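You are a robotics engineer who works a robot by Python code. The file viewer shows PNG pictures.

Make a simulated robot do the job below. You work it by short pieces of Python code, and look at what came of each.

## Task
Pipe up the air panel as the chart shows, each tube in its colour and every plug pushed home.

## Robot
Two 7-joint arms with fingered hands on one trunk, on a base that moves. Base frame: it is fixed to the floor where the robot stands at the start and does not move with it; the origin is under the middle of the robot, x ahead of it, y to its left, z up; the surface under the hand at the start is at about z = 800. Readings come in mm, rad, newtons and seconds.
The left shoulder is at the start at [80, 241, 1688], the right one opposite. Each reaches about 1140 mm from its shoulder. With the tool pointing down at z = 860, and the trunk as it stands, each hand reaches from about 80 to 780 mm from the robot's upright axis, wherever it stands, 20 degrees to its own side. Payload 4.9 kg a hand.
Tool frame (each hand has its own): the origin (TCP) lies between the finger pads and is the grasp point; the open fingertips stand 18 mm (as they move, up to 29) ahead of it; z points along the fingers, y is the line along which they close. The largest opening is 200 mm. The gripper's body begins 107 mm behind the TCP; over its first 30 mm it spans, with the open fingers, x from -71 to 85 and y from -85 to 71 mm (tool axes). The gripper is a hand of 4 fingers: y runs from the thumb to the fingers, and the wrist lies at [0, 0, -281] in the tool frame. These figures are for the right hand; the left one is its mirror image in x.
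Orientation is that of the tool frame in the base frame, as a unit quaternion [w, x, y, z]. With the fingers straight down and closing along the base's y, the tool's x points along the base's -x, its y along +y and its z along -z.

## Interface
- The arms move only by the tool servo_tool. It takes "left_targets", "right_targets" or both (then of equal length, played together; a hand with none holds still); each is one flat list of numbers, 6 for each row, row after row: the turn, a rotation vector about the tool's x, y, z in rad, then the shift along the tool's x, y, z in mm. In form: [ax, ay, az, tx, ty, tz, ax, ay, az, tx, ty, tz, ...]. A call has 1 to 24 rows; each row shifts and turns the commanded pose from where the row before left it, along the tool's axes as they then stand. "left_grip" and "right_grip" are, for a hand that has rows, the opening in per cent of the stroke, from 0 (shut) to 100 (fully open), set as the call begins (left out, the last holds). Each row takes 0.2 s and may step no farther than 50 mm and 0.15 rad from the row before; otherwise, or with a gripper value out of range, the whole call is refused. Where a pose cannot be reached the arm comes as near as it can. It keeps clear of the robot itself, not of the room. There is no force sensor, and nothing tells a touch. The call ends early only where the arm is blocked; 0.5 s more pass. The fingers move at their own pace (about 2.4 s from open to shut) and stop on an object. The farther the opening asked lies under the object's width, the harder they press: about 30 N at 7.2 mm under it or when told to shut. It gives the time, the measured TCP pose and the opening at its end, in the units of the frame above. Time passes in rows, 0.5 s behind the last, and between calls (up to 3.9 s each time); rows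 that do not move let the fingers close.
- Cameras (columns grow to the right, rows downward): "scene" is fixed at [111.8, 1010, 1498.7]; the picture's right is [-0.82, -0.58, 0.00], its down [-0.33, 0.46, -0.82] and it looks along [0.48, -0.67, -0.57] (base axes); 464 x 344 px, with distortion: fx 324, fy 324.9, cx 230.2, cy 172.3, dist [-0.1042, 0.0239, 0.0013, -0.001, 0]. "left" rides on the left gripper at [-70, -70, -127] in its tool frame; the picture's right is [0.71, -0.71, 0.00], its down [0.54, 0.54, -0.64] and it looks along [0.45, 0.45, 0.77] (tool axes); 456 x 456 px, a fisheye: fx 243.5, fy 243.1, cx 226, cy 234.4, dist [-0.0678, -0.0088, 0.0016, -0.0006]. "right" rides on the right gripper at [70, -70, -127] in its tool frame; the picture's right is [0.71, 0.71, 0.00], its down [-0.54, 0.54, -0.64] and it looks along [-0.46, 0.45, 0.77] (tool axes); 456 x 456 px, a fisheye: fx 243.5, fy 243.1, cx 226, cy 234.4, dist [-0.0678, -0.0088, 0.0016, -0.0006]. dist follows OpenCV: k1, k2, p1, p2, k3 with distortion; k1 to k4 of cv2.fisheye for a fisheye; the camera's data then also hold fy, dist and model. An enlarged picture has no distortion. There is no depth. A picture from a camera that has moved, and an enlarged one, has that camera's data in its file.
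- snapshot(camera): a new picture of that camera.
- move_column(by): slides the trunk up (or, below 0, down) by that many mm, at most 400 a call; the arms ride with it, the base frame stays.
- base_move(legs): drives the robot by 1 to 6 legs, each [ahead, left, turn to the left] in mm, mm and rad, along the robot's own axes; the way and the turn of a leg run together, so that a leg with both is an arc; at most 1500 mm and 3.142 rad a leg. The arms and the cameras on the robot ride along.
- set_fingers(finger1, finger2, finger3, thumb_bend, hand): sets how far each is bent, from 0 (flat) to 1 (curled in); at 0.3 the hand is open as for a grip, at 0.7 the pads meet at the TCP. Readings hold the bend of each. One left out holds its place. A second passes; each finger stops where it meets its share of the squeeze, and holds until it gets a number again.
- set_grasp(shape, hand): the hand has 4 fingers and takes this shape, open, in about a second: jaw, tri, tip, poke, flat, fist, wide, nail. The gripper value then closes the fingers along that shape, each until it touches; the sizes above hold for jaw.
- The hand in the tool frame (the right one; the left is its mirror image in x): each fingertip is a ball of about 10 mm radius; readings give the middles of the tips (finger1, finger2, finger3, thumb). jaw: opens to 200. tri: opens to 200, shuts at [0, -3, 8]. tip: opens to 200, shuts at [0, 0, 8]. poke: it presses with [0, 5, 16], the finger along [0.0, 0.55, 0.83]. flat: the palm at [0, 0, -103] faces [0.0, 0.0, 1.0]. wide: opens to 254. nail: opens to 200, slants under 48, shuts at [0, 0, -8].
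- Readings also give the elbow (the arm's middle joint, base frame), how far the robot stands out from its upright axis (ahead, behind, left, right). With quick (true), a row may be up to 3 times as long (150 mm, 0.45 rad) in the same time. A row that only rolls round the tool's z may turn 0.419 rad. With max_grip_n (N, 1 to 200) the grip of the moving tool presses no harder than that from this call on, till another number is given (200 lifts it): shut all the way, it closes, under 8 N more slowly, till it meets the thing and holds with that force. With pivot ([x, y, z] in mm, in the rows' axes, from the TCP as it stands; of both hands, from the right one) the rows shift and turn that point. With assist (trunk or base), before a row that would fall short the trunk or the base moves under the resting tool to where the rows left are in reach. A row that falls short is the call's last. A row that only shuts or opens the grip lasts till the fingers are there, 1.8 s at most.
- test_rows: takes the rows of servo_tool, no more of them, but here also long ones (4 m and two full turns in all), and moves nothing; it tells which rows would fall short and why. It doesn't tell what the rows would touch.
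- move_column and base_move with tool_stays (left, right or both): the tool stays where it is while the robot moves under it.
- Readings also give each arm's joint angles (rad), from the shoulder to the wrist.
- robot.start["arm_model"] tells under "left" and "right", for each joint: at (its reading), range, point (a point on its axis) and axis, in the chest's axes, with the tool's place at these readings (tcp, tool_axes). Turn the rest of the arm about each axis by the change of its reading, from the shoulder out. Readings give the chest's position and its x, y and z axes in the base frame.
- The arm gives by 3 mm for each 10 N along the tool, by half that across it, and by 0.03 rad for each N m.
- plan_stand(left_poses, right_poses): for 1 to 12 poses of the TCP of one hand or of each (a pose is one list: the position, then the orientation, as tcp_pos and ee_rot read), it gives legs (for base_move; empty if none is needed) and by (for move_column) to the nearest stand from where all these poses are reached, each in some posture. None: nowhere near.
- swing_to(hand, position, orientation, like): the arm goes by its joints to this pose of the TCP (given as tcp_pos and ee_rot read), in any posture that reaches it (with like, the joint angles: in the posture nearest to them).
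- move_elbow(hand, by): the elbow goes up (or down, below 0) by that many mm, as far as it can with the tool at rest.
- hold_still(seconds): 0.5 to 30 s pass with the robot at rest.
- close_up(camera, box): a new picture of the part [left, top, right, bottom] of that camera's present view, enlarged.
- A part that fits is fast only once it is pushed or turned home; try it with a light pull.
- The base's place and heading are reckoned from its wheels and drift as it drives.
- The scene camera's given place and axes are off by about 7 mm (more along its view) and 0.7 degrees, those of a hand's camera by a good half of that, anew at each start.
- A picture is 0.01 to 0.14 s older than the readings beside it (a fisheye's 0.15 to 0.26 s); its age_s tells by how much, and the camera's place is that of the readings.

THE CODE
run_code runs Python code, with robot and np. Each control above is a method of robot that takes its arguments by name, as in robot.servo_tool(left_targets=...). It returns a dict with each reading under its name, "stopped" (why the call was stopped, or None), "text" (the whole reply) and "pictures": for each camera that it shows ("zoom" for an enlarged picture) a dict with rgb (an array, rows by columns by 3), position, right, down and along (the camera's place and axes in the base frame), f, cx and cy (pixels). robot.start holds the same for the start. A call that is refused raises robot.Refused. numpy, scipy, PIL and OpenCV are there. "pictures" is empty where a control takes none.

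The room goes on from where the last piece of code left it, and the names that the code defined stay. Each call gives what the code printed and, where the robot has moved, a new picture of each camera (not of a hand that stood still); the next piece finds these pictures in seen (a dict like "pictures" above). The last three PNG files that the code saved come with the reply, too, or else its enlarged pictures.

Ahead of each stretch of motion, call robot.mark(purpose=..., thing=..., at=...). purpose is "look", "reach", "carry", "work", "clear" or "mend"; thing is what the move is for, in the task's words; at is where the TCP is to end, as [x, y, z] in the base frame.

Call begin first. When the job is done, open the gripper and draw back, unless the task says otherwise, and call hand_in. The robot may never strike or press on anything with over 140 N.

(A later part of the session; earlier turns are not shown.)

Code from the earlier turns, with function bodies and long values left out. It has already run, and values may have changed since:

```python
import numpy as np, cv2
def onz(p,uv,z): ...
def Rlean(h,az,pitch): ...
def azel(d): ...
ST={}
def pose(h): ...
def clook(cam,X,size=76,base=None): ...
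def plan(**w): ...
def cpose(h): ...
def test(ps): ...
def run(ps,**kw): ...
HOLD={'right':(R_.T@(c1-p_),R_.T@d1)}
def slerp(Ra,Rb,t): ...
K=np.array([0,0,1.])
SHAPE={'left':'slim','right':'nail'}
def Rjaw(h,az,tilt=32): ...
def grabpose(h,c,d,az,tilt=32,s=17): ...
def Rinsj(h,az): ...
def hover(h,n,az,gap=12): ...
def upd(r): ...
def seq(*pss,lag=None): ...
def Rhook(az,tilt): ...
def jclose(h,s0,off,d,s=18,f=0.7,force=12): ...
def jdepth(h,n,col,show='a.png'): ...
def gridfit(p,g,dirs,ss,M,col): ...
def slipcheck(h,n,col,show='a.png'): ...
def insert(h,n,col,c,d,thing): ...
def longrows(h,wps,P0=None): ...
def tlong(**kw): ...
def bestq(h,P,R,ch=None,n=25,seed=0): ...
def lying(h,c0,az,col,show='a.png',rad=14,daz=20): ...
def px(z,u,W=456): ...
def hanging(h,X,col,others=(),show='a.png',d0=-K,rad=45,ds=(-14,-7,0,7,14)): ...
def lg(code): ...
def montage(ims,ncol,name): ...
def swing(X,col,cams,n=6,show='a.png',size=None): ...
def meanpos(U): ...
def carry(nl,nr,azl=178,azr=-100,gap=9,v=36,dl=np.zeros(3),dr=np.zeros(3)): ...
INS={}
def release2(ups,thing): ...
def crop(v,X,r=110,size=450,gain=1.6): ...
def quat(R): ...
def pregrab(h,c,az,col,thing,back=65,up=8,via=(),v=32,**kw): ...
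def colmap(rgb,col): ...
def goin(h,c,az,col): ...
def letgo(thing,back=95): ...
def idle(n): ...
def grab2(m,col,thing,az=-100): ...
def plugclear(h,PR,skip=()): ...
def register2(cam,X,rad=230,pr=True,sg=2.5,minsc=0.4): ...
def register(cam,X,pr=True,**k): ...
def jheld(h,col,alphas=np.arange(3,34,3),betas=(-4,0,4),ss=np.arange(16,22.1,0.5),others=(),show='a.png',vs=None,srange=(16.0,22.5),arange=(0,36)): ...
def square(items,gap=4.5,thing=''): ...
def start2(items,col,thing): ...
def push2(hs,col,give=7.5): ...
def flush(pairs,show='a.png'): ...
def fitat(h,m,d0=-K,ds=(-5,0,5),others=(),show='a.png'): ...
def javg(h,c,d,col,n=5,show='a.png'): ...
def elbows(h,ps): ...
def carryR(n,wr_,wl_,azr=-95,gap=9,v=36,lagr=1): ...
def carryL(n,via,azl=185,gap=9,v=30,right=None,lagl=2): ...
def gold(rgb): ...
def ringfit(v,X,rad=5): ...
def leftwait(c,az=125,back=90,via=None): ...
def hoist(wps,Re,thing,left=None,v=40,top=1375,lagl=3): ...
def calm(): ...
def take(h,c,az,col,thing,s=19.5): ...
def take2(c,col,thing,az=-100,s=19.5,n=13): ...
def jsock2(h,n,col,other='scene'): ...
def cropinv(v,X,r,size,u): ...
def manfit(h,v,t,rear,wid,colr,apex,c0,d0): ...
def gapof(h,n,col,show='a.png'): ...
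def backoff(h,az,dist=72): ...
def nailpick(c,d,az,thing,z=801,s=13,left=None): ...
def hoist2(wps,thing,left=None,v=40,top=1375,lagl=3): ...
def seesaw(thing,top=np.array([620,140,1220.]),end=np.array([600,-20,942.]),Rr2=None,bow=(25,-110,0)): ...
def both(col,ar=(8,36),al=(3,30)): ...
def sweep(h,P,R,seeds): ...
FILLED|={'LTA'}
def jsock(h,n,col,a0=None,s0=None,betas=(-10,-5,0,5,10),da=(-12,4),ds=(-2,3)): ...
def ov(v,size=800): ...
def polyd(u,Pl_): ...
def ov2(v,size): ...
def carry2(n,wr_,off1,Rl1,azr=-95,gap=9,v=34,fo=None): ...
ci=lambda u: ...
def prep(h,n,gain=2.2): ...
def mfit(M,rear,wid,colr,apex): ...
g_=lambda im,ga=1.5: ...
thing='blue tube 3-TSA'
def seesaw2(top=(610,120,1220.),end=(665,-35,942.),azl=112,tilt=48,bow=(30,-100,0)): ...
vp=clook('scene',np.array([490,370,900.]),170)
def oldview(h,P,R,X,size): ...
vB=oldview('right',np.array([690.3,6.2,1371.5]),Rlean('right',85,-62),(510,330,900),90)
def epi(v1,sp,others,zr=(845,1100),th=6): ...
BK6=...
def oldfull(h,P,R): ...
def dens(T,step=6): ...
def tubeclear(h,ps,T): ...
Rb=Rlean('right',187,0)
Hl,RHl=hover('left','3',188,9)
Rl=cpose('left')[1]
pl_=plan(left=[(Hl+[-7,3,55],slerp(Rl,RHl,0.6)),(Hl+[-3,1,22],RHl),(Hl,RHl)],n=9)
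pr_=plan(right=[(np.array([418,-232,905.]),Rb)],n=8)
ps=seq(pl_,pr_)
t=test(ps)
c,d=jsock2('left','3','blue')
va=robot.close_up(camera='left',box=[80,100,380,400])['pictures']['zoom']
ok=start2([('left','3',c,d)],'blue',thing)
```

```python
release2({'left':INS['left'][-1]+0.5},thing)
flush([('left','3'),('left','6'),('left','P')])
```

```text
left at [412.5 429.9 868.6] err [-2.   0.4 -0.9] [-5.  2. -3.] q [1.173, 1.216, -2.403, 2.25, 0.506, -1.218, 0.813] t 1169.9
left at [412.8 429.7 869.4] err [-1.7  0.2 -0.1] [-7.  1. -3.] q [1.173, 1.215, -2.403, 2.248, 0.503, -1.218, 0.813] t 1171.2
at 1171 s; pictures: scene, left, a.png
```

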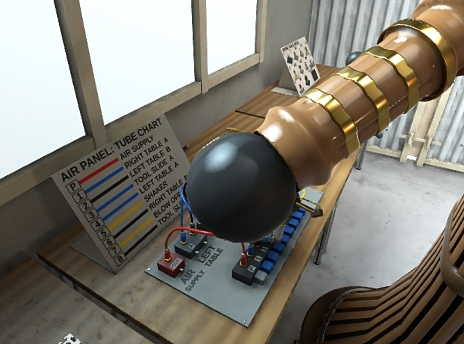

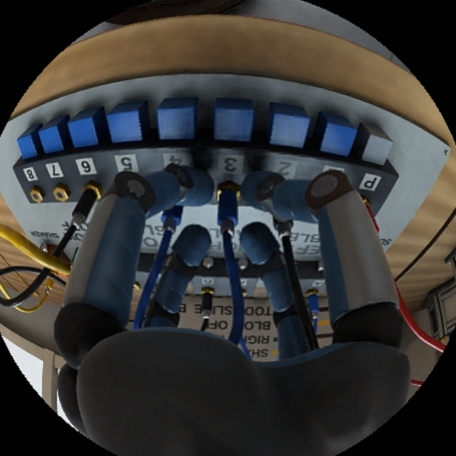

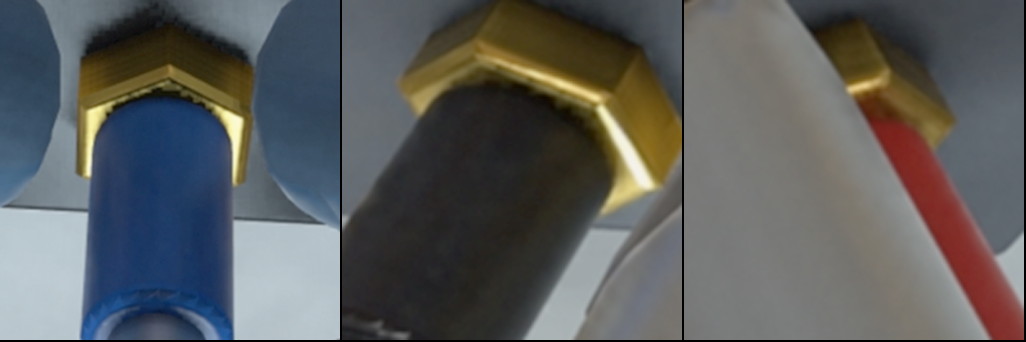

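```python
FILLED.add('3'); P,R=cpose('left'); R2=Rjaw('left',192,5)
ps=plan(left=[(P+[-1,0,30],R),(P+[-6,2,78],R2)],v=18); t=test(ps); print(t); assert t.startswith('every')
robot.mark(purpose='clear',thing=thing,at=(P+[-6,2,78]).tolist()); run(ps)
va=robot.close_up(camera='left',box=[80,100,380,400])['pictures']['zoom']
montage([cv2.resize(g_(va['rgb'],1.3),(800,800),interpolation=cv2.INTER_CUBIC),cv2.resize(clook('scene',np.array([450,430,980.]),110)['rgb'],(800,600))],2,'a.png')
```

```text
every row is in reach
left at [406.4 431.7 946.3] err [-2.1  0.2 -1.2] [-5. -1. -1.] q [1.161, 1.311, -2.236, 2.354, 0.806, -1.325, 0.817] t 1172.8
at 1173 s; pictures: scene, left, a.png
```

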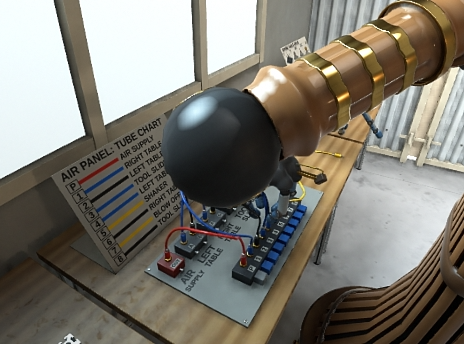

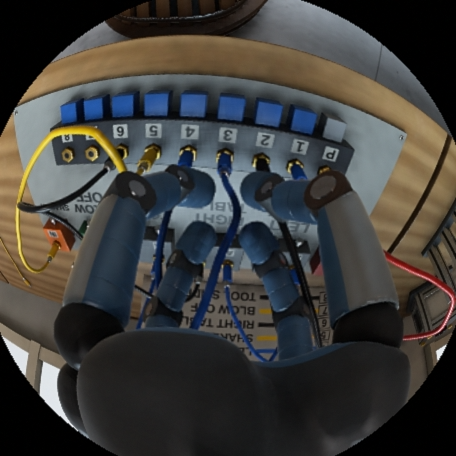

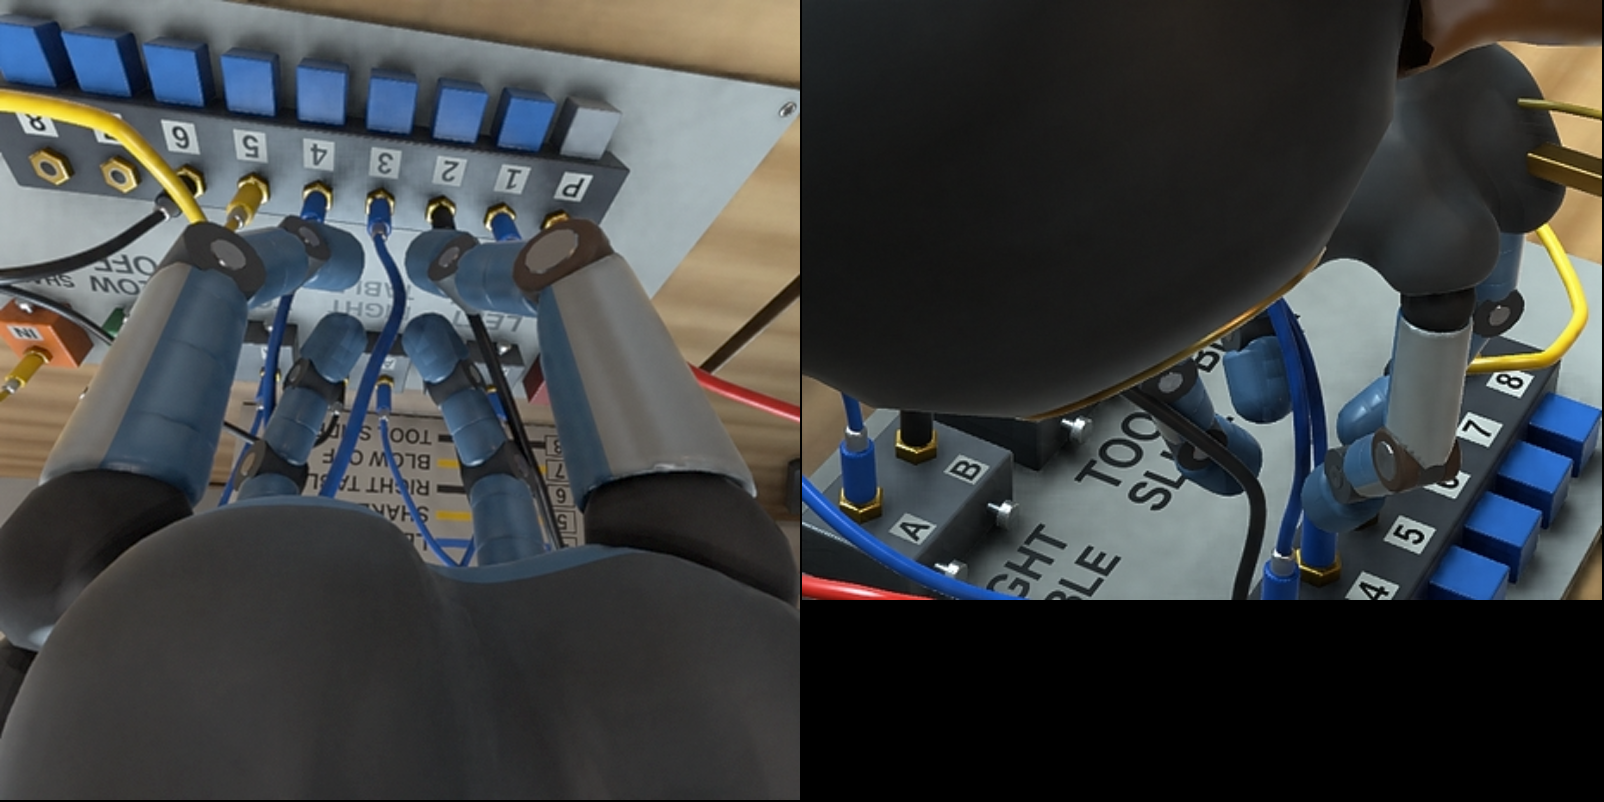

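```python
yB=np.array([(410,375),(385,335),(350,295),(280,245),(235,238),(200,270),(175,315),(182,370),(200,430),(240,515),(290,585)],float)/2
epi(vp,np.array([(602,380),(630,363),(690,358),(735,355),(755,320),(748,295),(735,270),(712,235),(690,205)],float)/2,[(vB,yB)],th=5)
c,d=lying('right',[405,-235,806],194,'yellow')
```

```text
[[[411, 360, 909]]]
[[[397, 357, 926]]]
[[[368, 351, 940], [400, 267, 869]]]
[[[353, 327, 933], [367, 288, 900]]]
[[]]
[[[364, 292, 945], [365, 289, 943]]]
[[[369, 304, 966], [383, 265, 938]]]
[[[382, 310, 987], [408, 242, 937]]]
[[[397, 307, 998], [430, 226, 940]]]
plug [ 417.2 -225.5  805.8] (-169.4, -0.0) -0.19 (9, 9, 0.05)
at 1173 s; pictures: a.png
```

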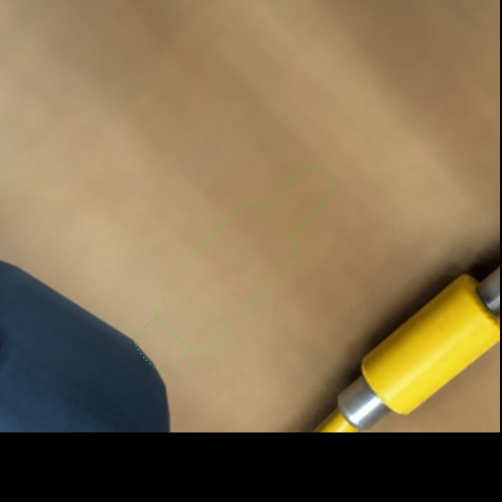

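```python
YEL=np.array([(417,353,879),(411,360,909),(397,357,926),(368,351,940),(353,327,933),(355,305,940),(364,290,944),(383,265,938),(408,242,937),(430,226,940),(470,205,942),(512,185,948),(560,174,939),(600,166,912),(612,165,879)],float)
vf=robot.snapshot(camera='right')['pictures']['right']; a=onz(vf,np.array([268.,183]),805.8); b=onz(vf,np.array([240.,205]),802); print(a.round(),b.round(),azel(a-b))
print([onz(vf,np.array(u,float),802).round() for u in[(200,243),(165,272),(128,303)]])
c,d=lying('right',a,azel(a-b)[0],'yellow')
```

```text
<string>:83: RuntimeWarning: invalid value encountered in arcsin
[ 397. -191.  806.] [ 438. -184.  802.] (-170.5, nan)
[array([ 511., -168.,  802.]), array([ 591., -157.,  802.]), array([ 719., -139.,  802.])]
plug [ 394.4 -189.5  805.8] (-172.4, 0.0) 1.7 (123, 125, 0.09)
at 1173 s; pictures: a.png
```

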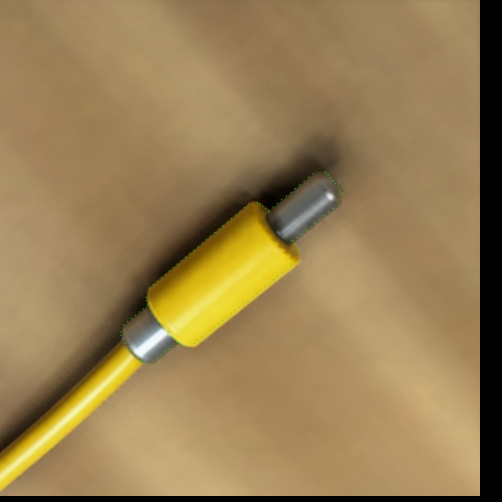

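```python
thing='yellow tube 7-BLOW'
nailpick(c,d,181,thing,left=[(np.array([385,432,962.]),Rjaw('left',190,1)),(np.array([360,429,992.]),Rjaw('left',186,-5))])
montage([cv2.resize(clook('scene',np.array([450,400,960.]),130)['rgb'],(928,696),interpolation=cv2.INTER_CUBIC)],1,'c.png')
```

```text
right at [ 406.4 -188.8  800.9] err [ 0.2 -1.3 -1.9] [-0.  6.  5.] q [1.665, 0.937, -2.224, 1.967, 0.719, -1.346, -0.969] t 1174.7
left at [358.6 430.4 990.1] err [-1.4  1.4 -1.9] [-5. -7. -0.] q [1.162, 1.395, -2.169, 2.428, 1.07, -1.34, 0.691] t 1174.7
right at [ 406.7 -188.4  800.8] err [ 0.5 -0.9 -2. ] [2. 6. 5.] q [1.665, 0.937, -2.224, 1.967, 0.719, -1.346, -0.969] t 1175.4
[[145.2, 0.1, -12.8], [-0.9, 15.7, -8.0], [-142.5, 0.2, -10.5], [-0.5, -15.1, -7.6]] 13.1
right at [ 406.8 -188.1  832.5] err [ 0.6 -0.6 -2.3] [2. 6. 5.] q [1.667, 0.969, -2.194, 2.035, 0.749, -1.395, -0.948] t 1176.8
[[128.7, 0.3, 0.8], [0.4, 14.9, -8.6], [-128.0, 0.2, 0.6], [0.1, -13.9, -8.7]] 12.1
at 1178 s; pictures: scene, right, left, a.png, c.png
```

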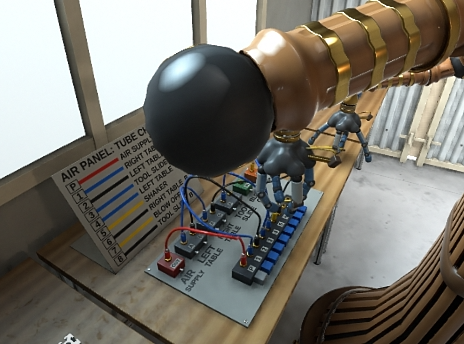

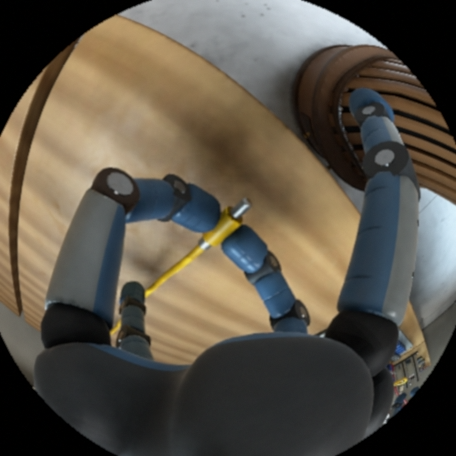

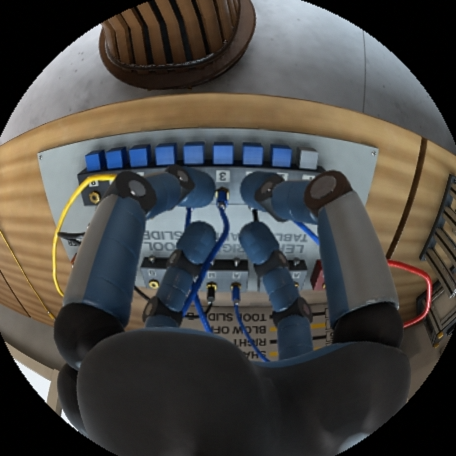

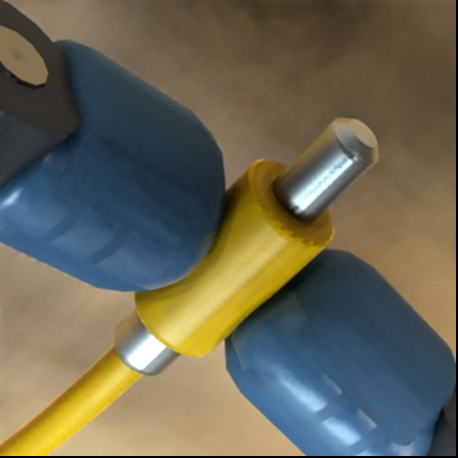

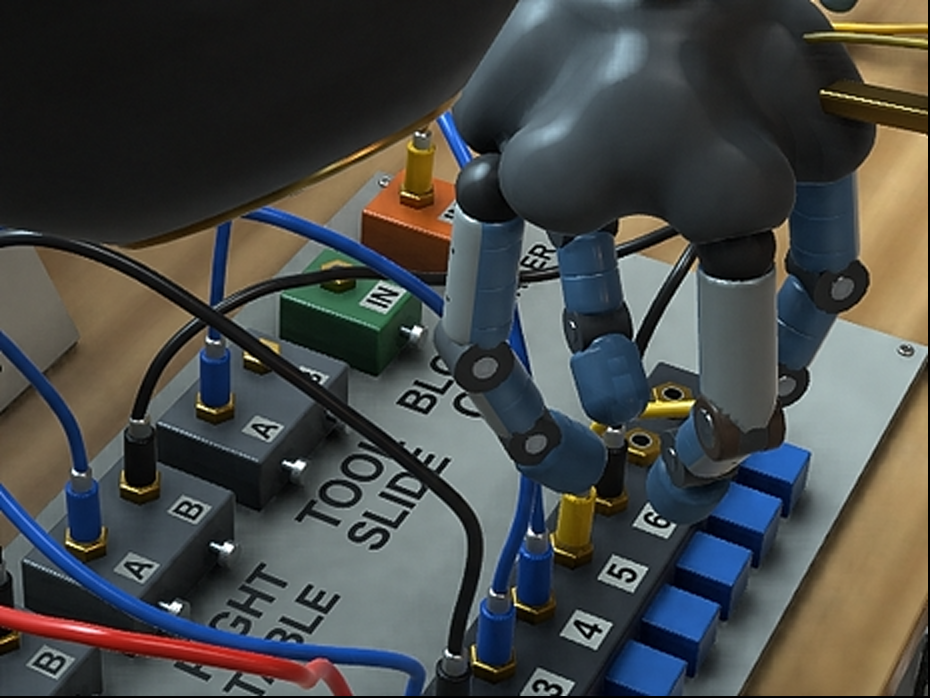

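```python
WR=[(np.array([445,-165,950.]),Rlean('right',162,-12)),(np.array([560,-95,1120.]),Rlean('right',122,-37)),(np.array([690,5,1305.]),Rlean('right',85,-62))]
G,Rg,e=grabpose('left',np.array([690,-22,858.]),-K,152,s=20)
WL=[(np.array([358,330,1003.]),Rjaw('left',182,-3)),(np.array([400,185,1003.]),Rjaw('left',170,12)),(np.array([490,85,975.]),Rjaw('left',158,26)),(G+85*e+[0,0,12],Rg)]
pl_=plan(left=WL,v=34); print(len(pl_['left'][0]),tubeclear('left',pl_,YEL),tubeclear('left',pl_,BK6))
hoist2(WR,thing,left=WL,lagl=2)
calm()
c,d,m=hanging('left',[690,-22,870],'yellow')
```

```text
19 [60, 48, 39, 44, 39, 42, 41, 48, 51, 56, 60, 63, 62, 58, 52, 54, 57, 60, 61] [102, 89, 69, 49, 37, 36, 35, 37, 50, 63, 75, 83, 89, 97, 111, 128, 128, 126, 127]
20 31 every row is in reach
row, L-R, L-tube, R-tube, chord
0 485 | 1 483 | 2 479 | 3 456 | 4 418 | 5 372 | 6 320 | 7 267 | 8 217 | 9 182 | 10 167 | 11 172 | 12 190 | 13 202 | 14 202 | 15 211 | 16 200 | 17 189 | 18 182 | 19 183 | 20 186 | 21 189 | 22 191 | 23 193 | 24 195 | 25 197 | 26 201 | 27 208 | 28 216 | 29 223 | 30 226
right at [ 689.7    6.3 1316.8] err [-0.3  1.3 -3.2] [ 2. -1. -1.] q [1.045, 1.094, -1.171, 1.721, 1.99, -1.332, 0.649] t 1182.8
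left at [609.4  18.  897.4] err [-1.8 -1.9  0.6] [-2. -3.  0.] q [0.197, 1.171, -2.016, 1.684, 0.49, -1.061, 0.653] t 1182.8
right at [ 688.7    5.4 1370.7] err [-1.3  0.4 -4.3] [-1.  0.  2.] q [1.025, 1.164, -1.117, 1.728, 2.037, -1.342, 0.714] t 1185.3
11.3
guess [687.4 -26.7 875.5] fit [696.3 -31.7 860.7] (-91.6, -88.9) 13.3
at 1186 s; pictures: scene, right, left, a.png
```

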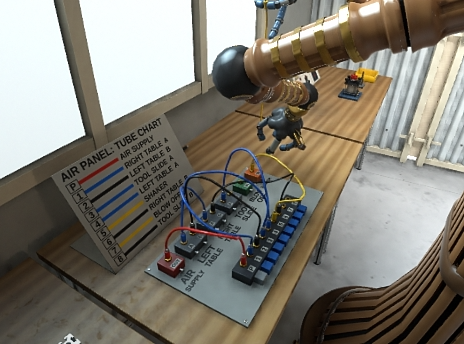

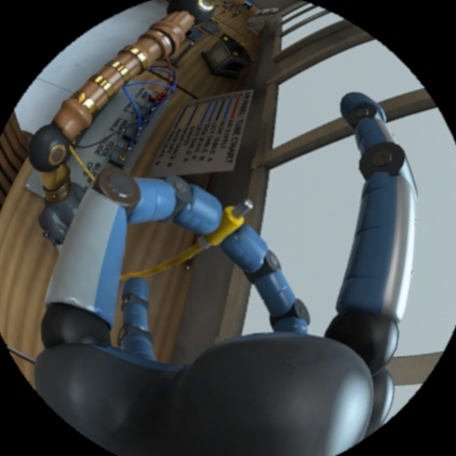

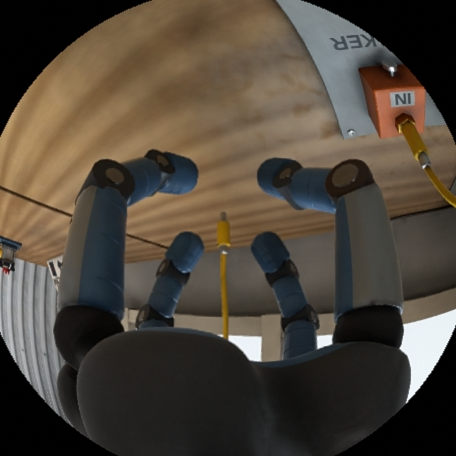

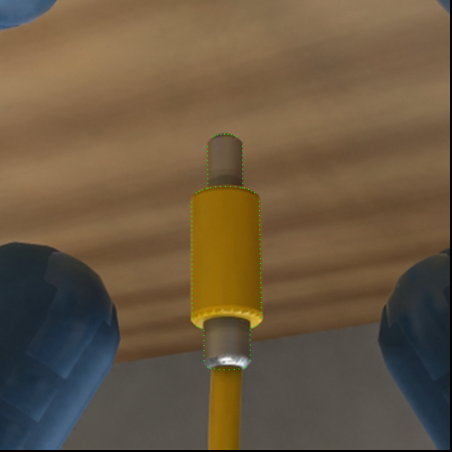

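```python
c,d=take('left',c+[-2,1.5,0],152,'yellow',thing,s=19.5)
vp=clook('scene',np.array([490,370,900.]),170)
montage([cv2.resize(vp['rgb'],None,fx=2,fy=2,interpolation=cv2.INTER_CUBIC)],1,'c.png')
```

```text
left at [691.7 -26.9 886.7] err [-0.3 -0.2 -0.4] [-1.  2.  1.] q [0.049, 1.183, -1.943, 1.374, 0.634, -0.909, 0.513] t 1187.4
[[-10.4, -9.2, 22.4], [-8.4, -7.1, 24.6], [-8.4, -7.1, 24.5]]
s 19.7 off [-1.8 -0.7 -1.1] alpha 31.0
left at [687.7 -26.3 887.8] err [-2.8  0.2  1. ] [-2. -3.  0.] q [0.051, 1.183, -1.943, 1.382, 0.627, -0.915, 0.518] t 1190.1
left at [687.8 -26.4 887.7] err [-2.7  0.1  0.9] [-3. -1.  2.] q [0.051, 1.183, -1.943, 1.382, 0.628, -0.915, 0.518] t 1191.0
[[-14.5, -0.3, 6.2], [0.4, 12.7, 5.6], [14.2, -1.1, 5.1], [0.1, -16.6, 6.0]] 18.9
[(1541, 20, 20.7), (1537, 19, 20.7), (1537, 19, 20.8), (1536, 19, 20.8), (1533, 19, 20.8), (453, 9, 19.2), (398, 7, 17.3)]
left plug [693.6 -29.6 861.5] (-28.6, -77.5) 1541 | tool [-5.1 -6.2 25.2] [-0.24 -0.24  0.94] alpha 19.6 toward -135 | s 18.2 xy [-0.7 -1.9]
at 1191 s; pictures: scene, left, b.png, a.png, c.png
```

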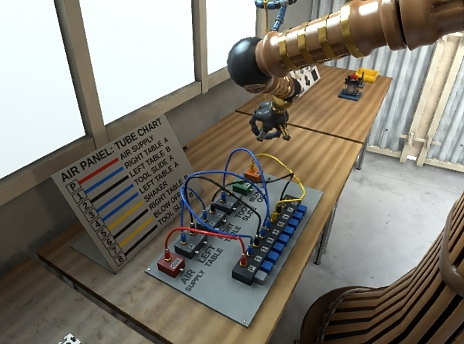

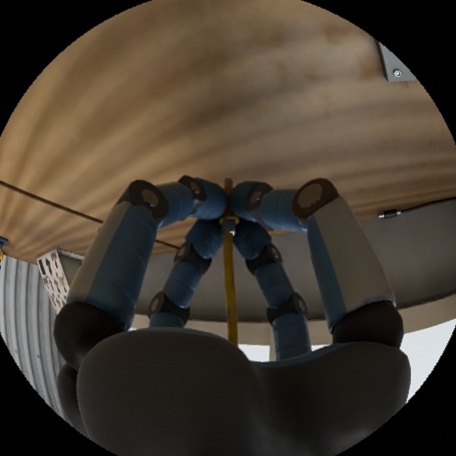

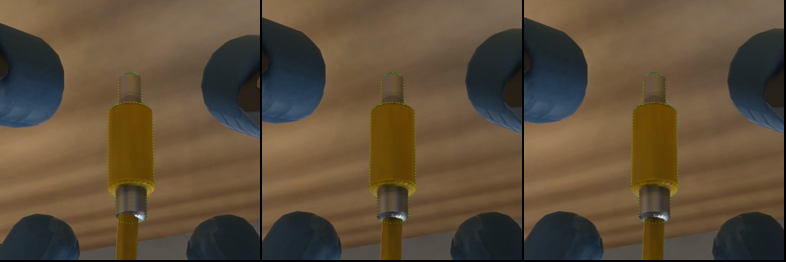

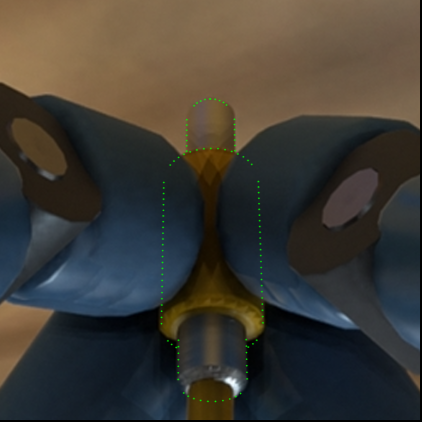

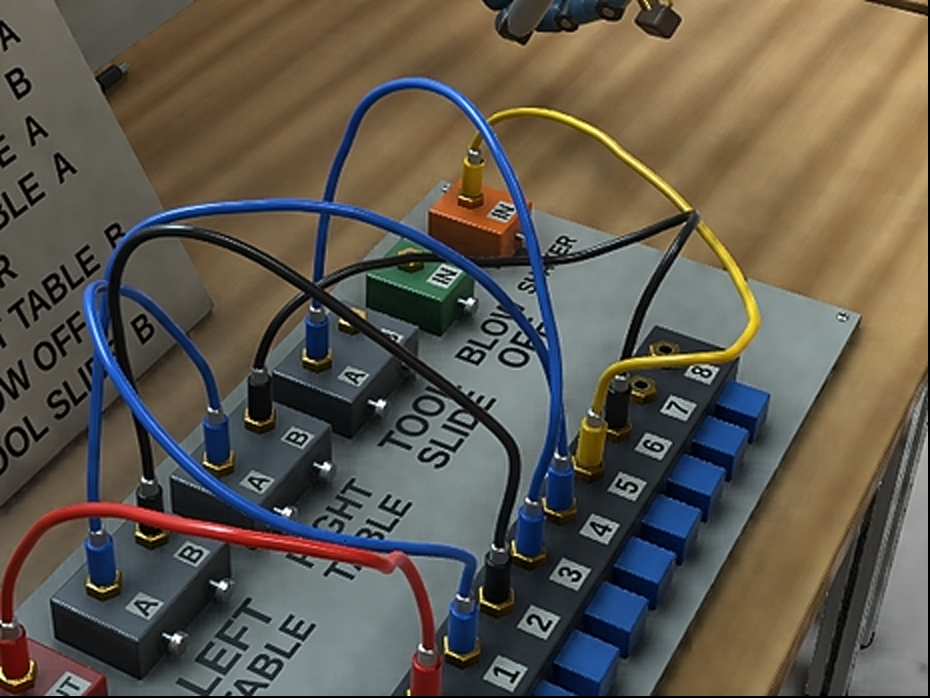

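```python
ps=seesaw2(top=(610,120,1220.),end=(600,-20,942.),azl=112,bow=(30,-110,0))
robot.mark(purpose='carry',thing=thing,at=[610,120,1220]); run(ps); print(ST['right_fingertips'],ST['right_gripper_width'],ST['left_fingertips'],ST['left_gripper_width'])
```

```text
18 every row is in reach
row, L-R, L-tube, R-tube, chord
0 161 | 1 164 | 2 175 | 3 174 | 4 165 | 5 162 | 6 149 | 7 129 | 8 108 | 9 109 | 10 107 | 11 104 | 12 103 | 13 103 | 14 112 | 15 134 | 16 152 | 17 166 | 18 173
[489, 474, 448, 410, 364, 321, 282, 246, 214, 189, 172, 166, 171, 186, 209, 237, 269, 297, 311]
(array([ 0.66,  1.88, -2.  ,  2.15,  0.98, -0.28, -0.02]), array([ 433.,  661., 1611.])) (array([ 1.25,  0.77, -1.64,  1.81,  1.15, -1.38, -1.66]), array([ 207., -335., 1168.]))
right at [600.5 -21.8 936.9] err [ 0.5 -1.8 -5.1] [1. 3. 5.] q [1.264, 0.777, -1.648, 1.812, 1.157, -1.368, -1.674] t 1195.5
left at [ 607.6  122.3 1220.6] err [-2.4  2.3  0.6] [-1. -7.  0.] q [0.67, 1.874, -1.981, 2.169, 0.939, -0.298, 0.014] t 1195.5
[[115.1, -0.2, 6.3], [-1.0, 13.6, -10.1], [-115.9, 0.0, 6.0], [0.2, -13.3, -8.2]] 10.2 [[-14.5, -0.3, 6.2], [-0.2, 12.4, 5.0], [14.2, -1.1, 5.1], [0.1, -16.6, 6.0]] 19.4
at 1196 s; pictures: scene, right, left
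```

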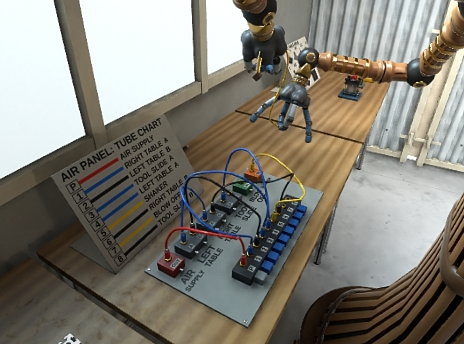

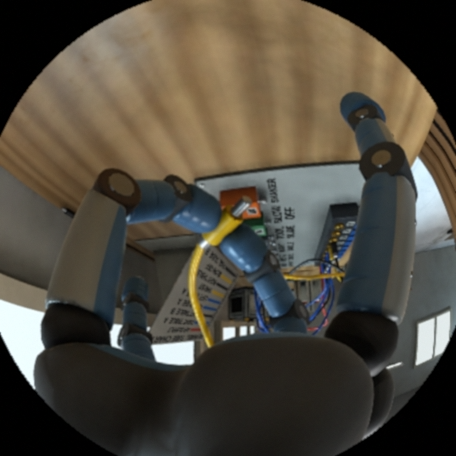

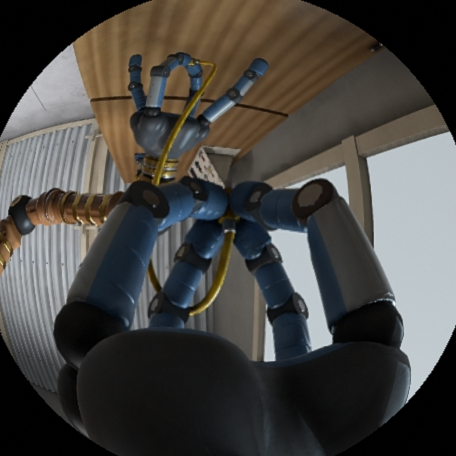

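```python
upd(robot.move_elbow(hand='left',by=-220)); print(ST['left_joint angles'],pose('left')[0],cpose('left')[0])
letgo(thing,back=60); calm()
U=swing(np.array([560,45,885.]),'yellow',('right','left','scene'),n=4)
```

```text
[0.796, 1.346, -1.639, 2.169, 1.152, -0.819, -0.532] [ 608.4  122.1 1219. ] [ 610.  120. 1220.]
right at [589.2 -82.1 930.6] err [-0.4 -3.  -3.4] [-1. -1.  4.] q [1.396, 0.778, -1.66, 1.765, 1.253, -1.356, -1.847] t 1201.8
right [[534, 44, 887], [534, 44, 886], [534, 44, 887], [534, 44, 886]]
left [[531, 45, 885], [531, 45, 885], [531, 45, 885], [531, 45, 885]]
scene [[536, 36, 882], [536, 36, 882], [536, 36, 882], [536, 36, 882]]
at 1217 s; pictures: scene, right, a.png
```

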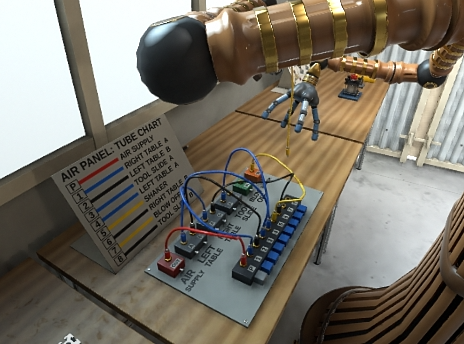

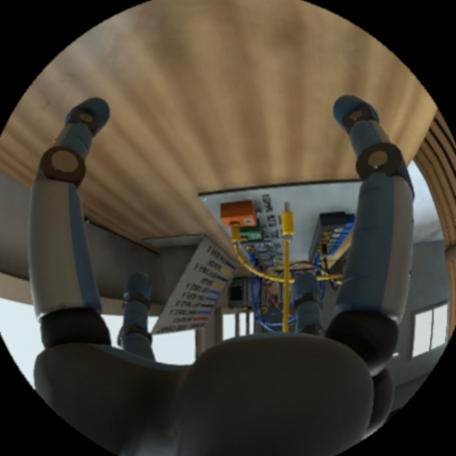

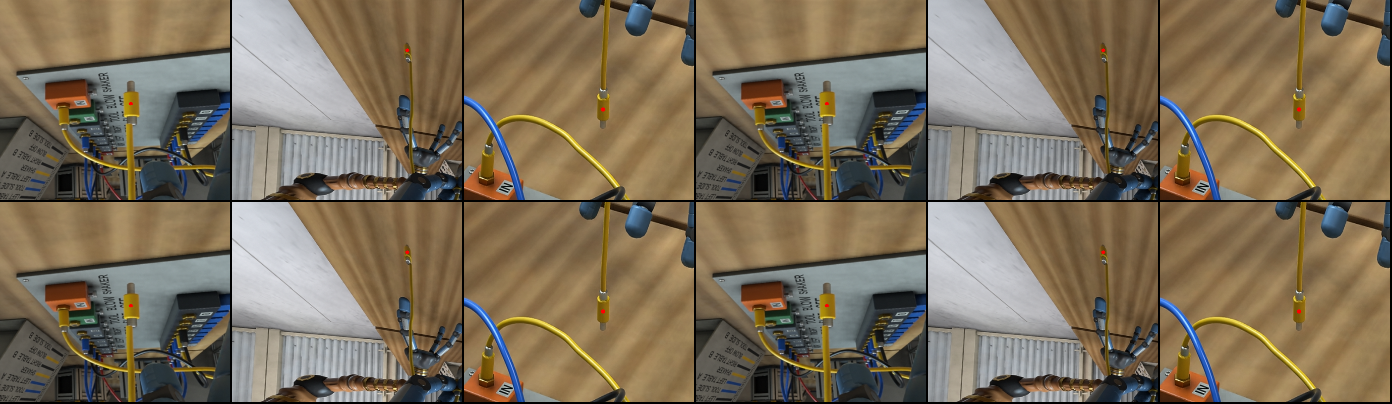

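```python
m=meanpos(U); print(m.round(1)); c,d=take2(m+[3,-2,-12],'yellow',thing,s=19.5)
```

```text
[532.6  44.9 886.6]
[108, 109, 110, 111, 110, 107, 95, 75, 55, 37, 22, 10, 2, 0]
right at [534.4  40.2 897.6] err [-0.8 -0.6 -5.4] [-6.  0.  3.] q [1.445, 0.642, -1.854, 1.918, 1.033, -1.314, -1.662] t 1219.8
[[14.0, 5.8, 24.2], [14.0, 5.8, 24.2]]
s 17.0 off [ 5.8 12.7  3. ] alpha 39.1
NOT CLOSED
at 1220 s; pictures: scene, right, b.png
```

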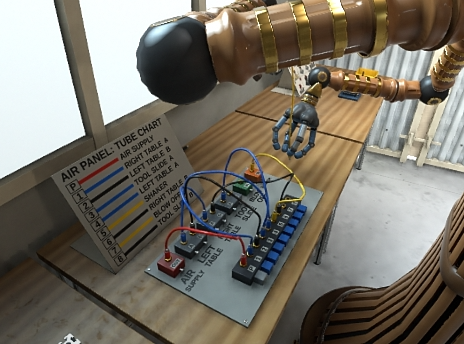

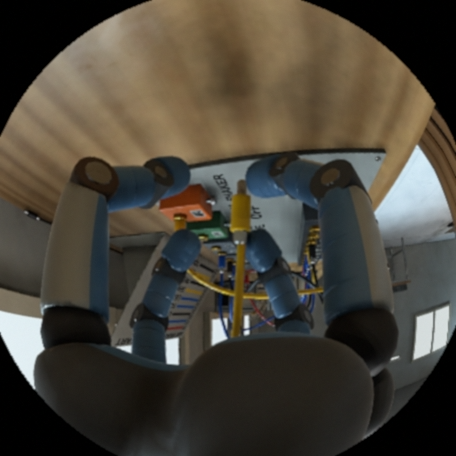

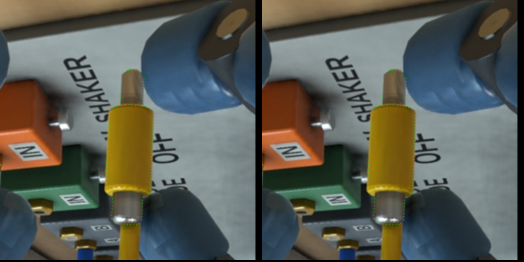

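```python
def recentre(cw,col,s=19.5):
    P,R=cpose('right'); G,Rg,e=grabpose('right',cw,-K,-100,s=20); G=G-(pose('right')[0]-P)*0.8; print((G-P).round(1))
    run(plan(right=[(G,Rg)],n=3),right_grip=17); calm()
    c2,d2,s0,off=javg('right',cw,-K,col,show='b.png')
    if np.linalg.norm(off)<7 and abs(s0-20)<6: jclose('right',s0,off,d2,s=s); both(col)
    else: print('NOT CLOSED')
print(c.round(1)); recentre(0.55*c+0.45*(m-[0,0,12]),'yellow')
```

```text
[523.5  51.9 875.8]
[-7.7  4.3  3.3]
right at [527.1  44.2 901.7] err [-0.5 -0.9 -4.6] [-3. -2.  6.] q [1.463, 0.642, -1.874, 1.943, 1.025, -1.318, -1.646] t 1221.1
[[12.8, -6.7, 22.8], [12.8, -6.7, 22.8]]
s 20.4 off [ 2.7  1.6 -0.9] alpha 39.8
right at [525.   44.  902.1] err [-0.2 -0.5 -3.6] [-5. -2.  3.] q [1.471, 0.644, -1.881, 1.948, 1.025, -1.316, -1.646] t 1223.4
right at [525.   44.1 902.1] err [-0.2 -0.4 -3.6] [-3. -2.  6.] q [1.47, 0.644, -1.881, 1.948, 1.025, -1.318, -1.646] t 1224.2
[[15.2, -0.1, 6.0], [-1.0, 13.6, 5.0], [-13.5, -1.3, 4.5], [-0.3, -15.9, 6.4]] 21.5
[(1515, 28, 22.7), (1506, 28, 22.7), (1495, 28, 22.7), (1488, 28, 22.7), (1486, 28, 22.7), (1339, 9, 21.0), (1281, 27, 22.7)]
right plug [525.8  48.5 875.7] (91.1, -86.0) 1515 | tool [ 7.8 -8.2 25.6] [ 0.34 -0.32  0.89] alpha 27.7 toward -43 | s 19.9 xy [ 1.1 -1.9]
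[(1237, 15, 20.6), (1212, 15, 20.6), (1194, 15, 20.6), (1146, 13, 21.0), (1046, 4, 18.5), (999, 5, 17.3), (973, 4, 18.6)]
left plug [ 613.5  109.1 1198.1] (-69.2, -56.7) 1237 | tool [-4.2 -5.  25.4] [-0.19 -0.17  0.97] alpha 15.0 toward -139 | s 18.1 xy [-0.7 -1.9]
at 1224 s; pictures: scene, right, b.png, a.png
```

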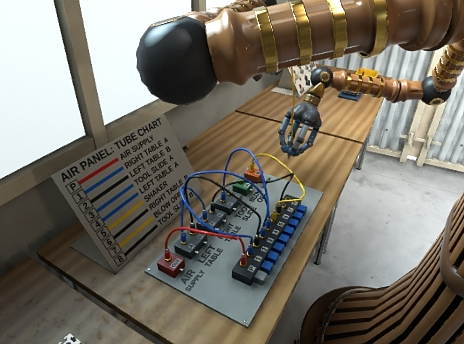

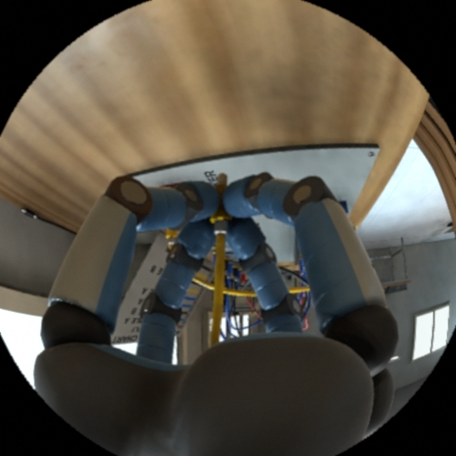

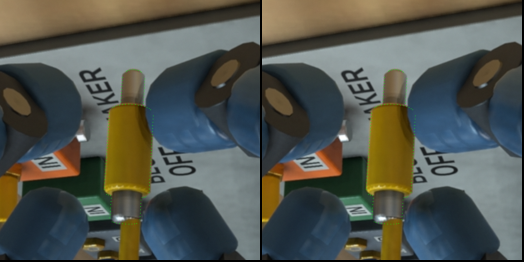

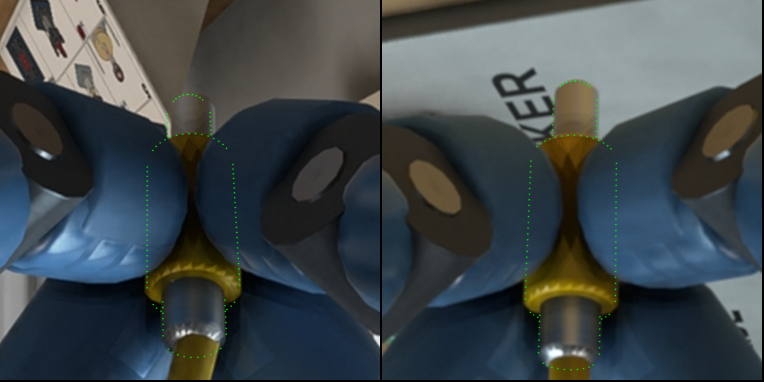

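```python
for a in(-85,-60,-45,-30,-20,-10):
    H=hover('right','BLOW',a,-13); one={'right':([H[0]],[H[1]])}; print(a,plugclear('right',H),tubeclear('right',one,YEL),tubeclear('right',one,BK6))
ps,Hr,ok=carry2('BLOW',[(560,75,995),(615,170,1005),(6,0,65),(1,0,25)],(35,100,298),Rjaw('left',108,46),azr=-22)
print(tubeclear('right',ps,BK6),tubeclear('right',ps,YEL),elbows('right',ps))
```

```text
-85 34.6 [-10] [48]
-60 8.6 [-12] [57]
-45 5.3 [-2] [64]
-30 16.9 [16] [70]
-20 27.2 [27] [66]
-10 36.6 [25] [60]
15 every row is in reach
row, L-R, L-tube, R-tube, chord
0 176 | 1 169 | 2 162 | 3 156 | 4 150 | 5 145 | 6 140 | 7 136 | 8 132 | 9 129 | 10 126 | 11 124 | 12 118 | 13 118 | 14 120 | 15 123
[334, 328, 324, 320, 316, 313, 310, 308, 306, 305, 304, 304, 306, 307, 310, 316]
(array([ 1.19,  1.29, -1.62,  2.01,  1.69, -0.93, -1.35]), array([ 266.,  813., 1366.])) [ 640.  348. 1192.]
[165, 170, 176, 182, 184, 183, 179, 175, 169, 155, 134, 112, 95, 80, 71, 69] [106, 105, 100, 97, 93, 85, 75, 67, 64, 60, 59, 62, 59, 44, 33, 30] (array([ 0.21,  0.98, -1.47,  1.06,  1.47, -1.52, -2.73]), array([ 442.,  -90., 1247.]))
at 1224 s; pictures: scene
```

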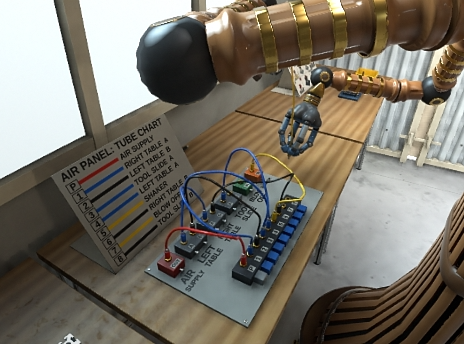

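```python
ps,Hr,ok=carry2('BLOW',[(560,75,995),(615,170,1005),(6,0,65),(1,0,25)],(35,100,298),Rjaw('left',108,46),azr=-26); assert ok
robot.mark(purpose='carry',thing=thing,at=Hr.tolist()); run(ps)
c,d=jsock2('right','BLOW','yellow')
```

```text
14 every row is in reach
row, L-R, L-tube, R-tube, chord
0 176 | 1 169 | 2 162 | 3 155 | 4 149 | 5 144 | 6 139 | 7 135 | 8 131 | 9 128 | 10 126 | 11 123 | 12 123 | 13 126 | 14 128
[334, 327, 323, 319, 315, 312, 309, 307, 305, 304, 304, 305, 307, 310, 316]
(array([ 1.19,  1.29, -1.62,  2.01,  1.69, -0.93, -1.35]), array([ 266.,  813., 1367.])) [ 640.  348. 1192.]
right at [602.5 250.  891.7] err [-2.8  1.9 -2.5] [-0. -1.  4.] q [0.26, 0.963, -1.48, 1.131, 1.454, -1.499, -2.646] t 1228.1
left at [ 638.6  348.9 1191.4] err [-1.7  0.8 -0.8] [-2. -4.  5.] q [1.204, 1.281, -1.609, 2.04, 1.665, -0.941, -1.318] t 1228.1
reg right [0.5 1.1 0.1] sd [1.7 0.9 1.6] [('BLOW', 0.63, 0.0)]
[(2024, 29, 22.7), (1984, 29, 22.6), (1980, 29, 22.6), (1970, 29, 22.6), (1967, 29, 22.6), (1953, 29, 22.7), (1784, 27, 22.7)]
right plug [602.7 251.5 863.5] (32.9, -86.9) 2024 | tool [ 7.5 -8.8 25.5] [ 0.32 -0.37  0.87] alpha 29.3 toward -48 | s 20.0 xy [ 1.  -1.5]
tip-hole [-1.1  1.1  6.2] (32.9, -86.9)
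at 1228 s; pictures: scene, right, left, a.png
```

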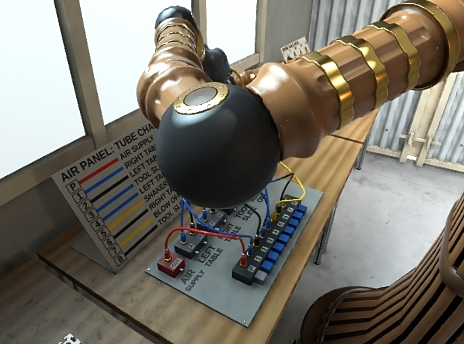

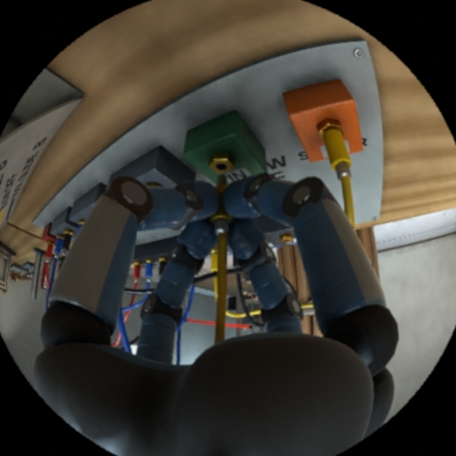

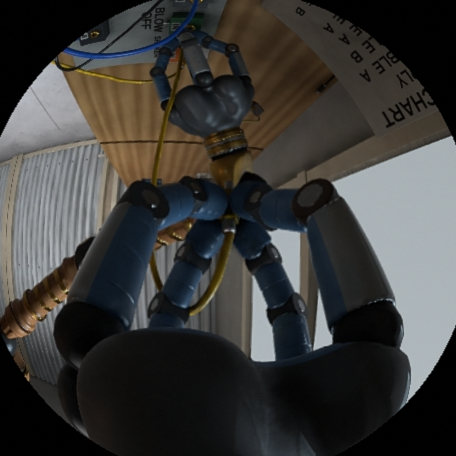

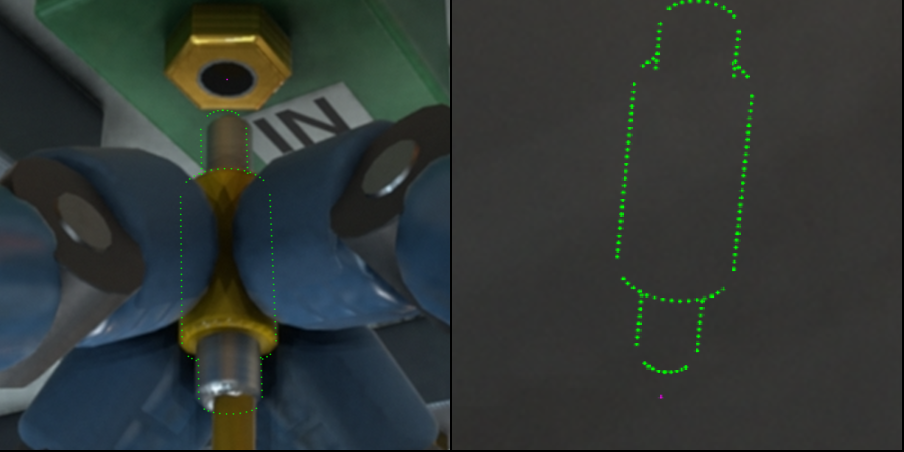

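```python
M_=prep('right','BLOW',1.6)
```

```text
reg right [0.5 1.1 0.1] sd [1.7 0.9 1.6] [('BLOW', 0.63, 0.0)]
at 1228 s; pictures: a.png
```

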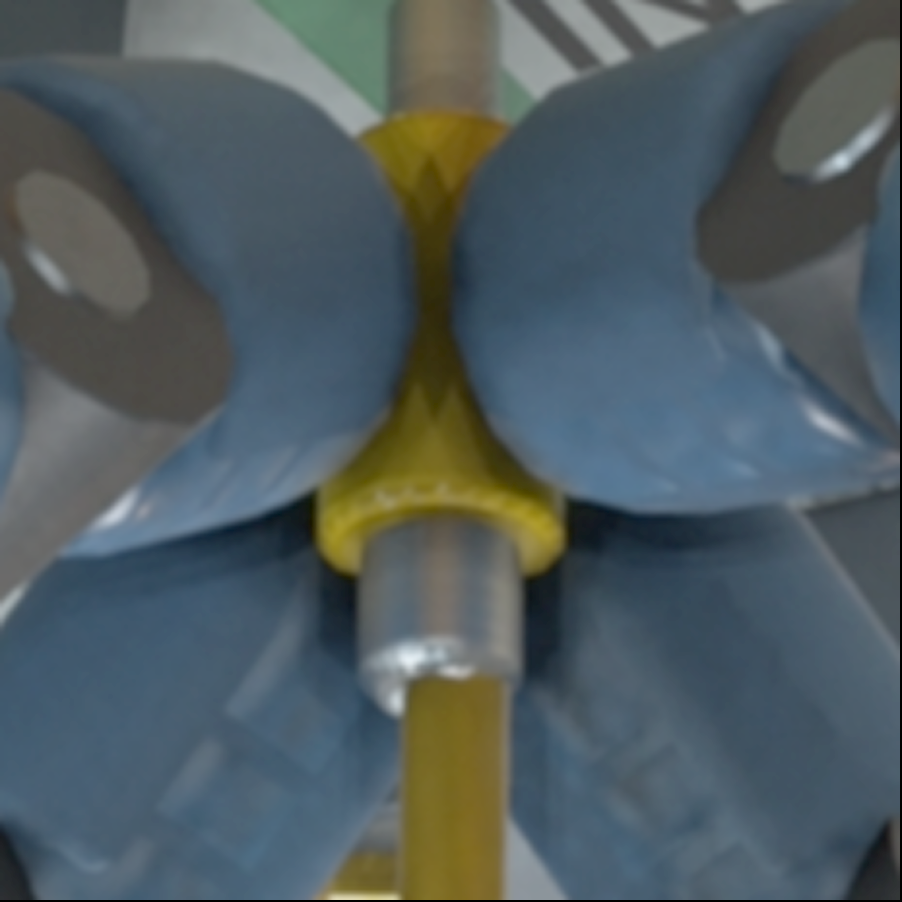

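```python
c,d=mfit(M_,(441,546),251,(440,692),(444,-33))
```

```text
res [ 0.2  0.6 -3.8  0.1 -0.4  0.3  0.  -1.8 -0.9 -0. ] sd [0.6  0.48 0.44 0.02 0.02]
right plug [602.9 250.5 864. ] (60.6, -89.2) None | tool [ 8.2 -8.4 24.8] [ 0.33 -0.33  0.89] alpha 27.7 toward -45 | s 19.0 xy [ 1.9 -2.3]
tip-hole [-1.5 -0.1  6.6] (60.6, -89.2)
at 1228 s; pictures: a.png
```

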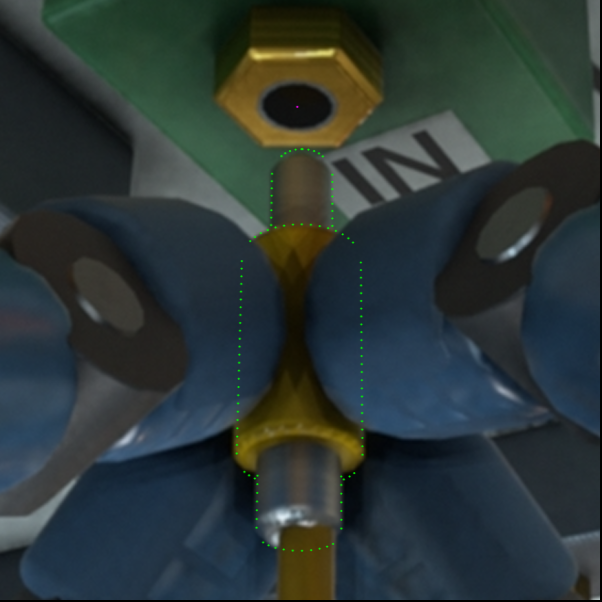

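```python
ok=start2([('right','BLOW',c+[-0.3,0,0],d)],'yellow',thing)
if ok: push2(('right',),'yellow',give=8)
```

```text
right at [607.  248.4 881. ] err [-0.3 -0.3 -0.5] [-0. -4.  4.] q [0.237, 0.962, -1.475, 1.086, 1.45, -1.497, -2.665] t 1229.6
right no-slip tip-hole [ 0.8 -2.  -3. ] slip 4.0 give 1.9
right NOT IN
at 1230 s; pictures: scene, right, b.png
```

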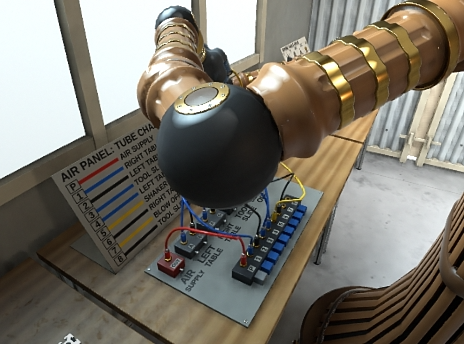

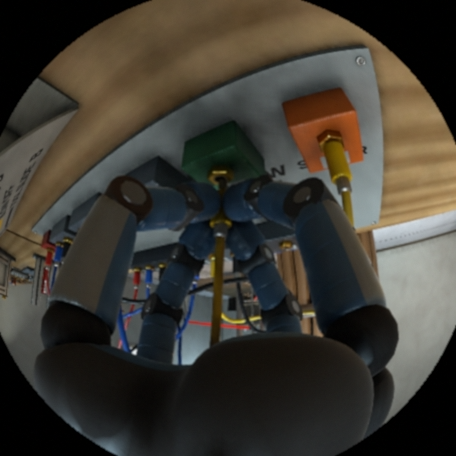

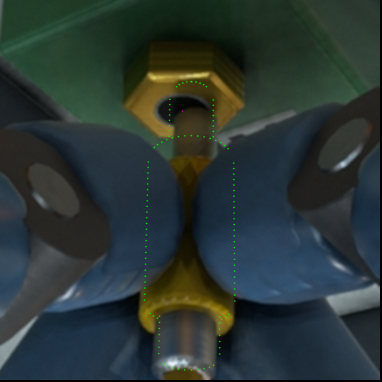

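```python
P,R=cpose('right'); robot.mark(purpose='mend',thing=thing,at=(P+[0,0,5]).tolist())
run(plan(right=[(P+[0,0.5,3.5],R),(P+[-0.2,1.8,5],R)],n=2)); print(ST['right_fingertips'])
ct,dt=HOLD['right']; HOLD['right']=(ct-3.2*dt,dt)
c,d=jsock2('right','BLOW','yellow',other='left')
```

```text
right at [605.7 250.4 882.8] err [-1.4 -0.1 -3.7] [-1. -6.  5.] q [0.237, 0.962, -1.475, 1.094, 1.449, -1.499, -2.656] t 1230.5
[[15.2, -0.1, 5.3], [0.0, 14.3, 4.5], [-13.6, -0.2, 4.9], [0.2, -14.4, 5.2]]
reg right [1.2 2.4 0. ] sd [1.8 0.9 1.5] [('BLOW', 0.84, 0.0)]
[(1659, 20, 21.4), (1658, 20, 21.4), (1655, 20, 21.4), (1649, 20, 21.4), (1639, 20, 21.4), (1466, 20, 21.4), (1420, 19, 21.8)]
right plug [601.4 253.9 857.3] (150.9, -82.2) 1659 | tool [ 5. -6. 25.] [ 0.24 -0.24  0.94] alpha 19.7 toward -46 | s 18.1 xy [ 0.7 -1.7]
tip-hole [-5.3  2.7  0.2] (150.9, -82.2)
at 1231 s; pictures: scene, a.png
```

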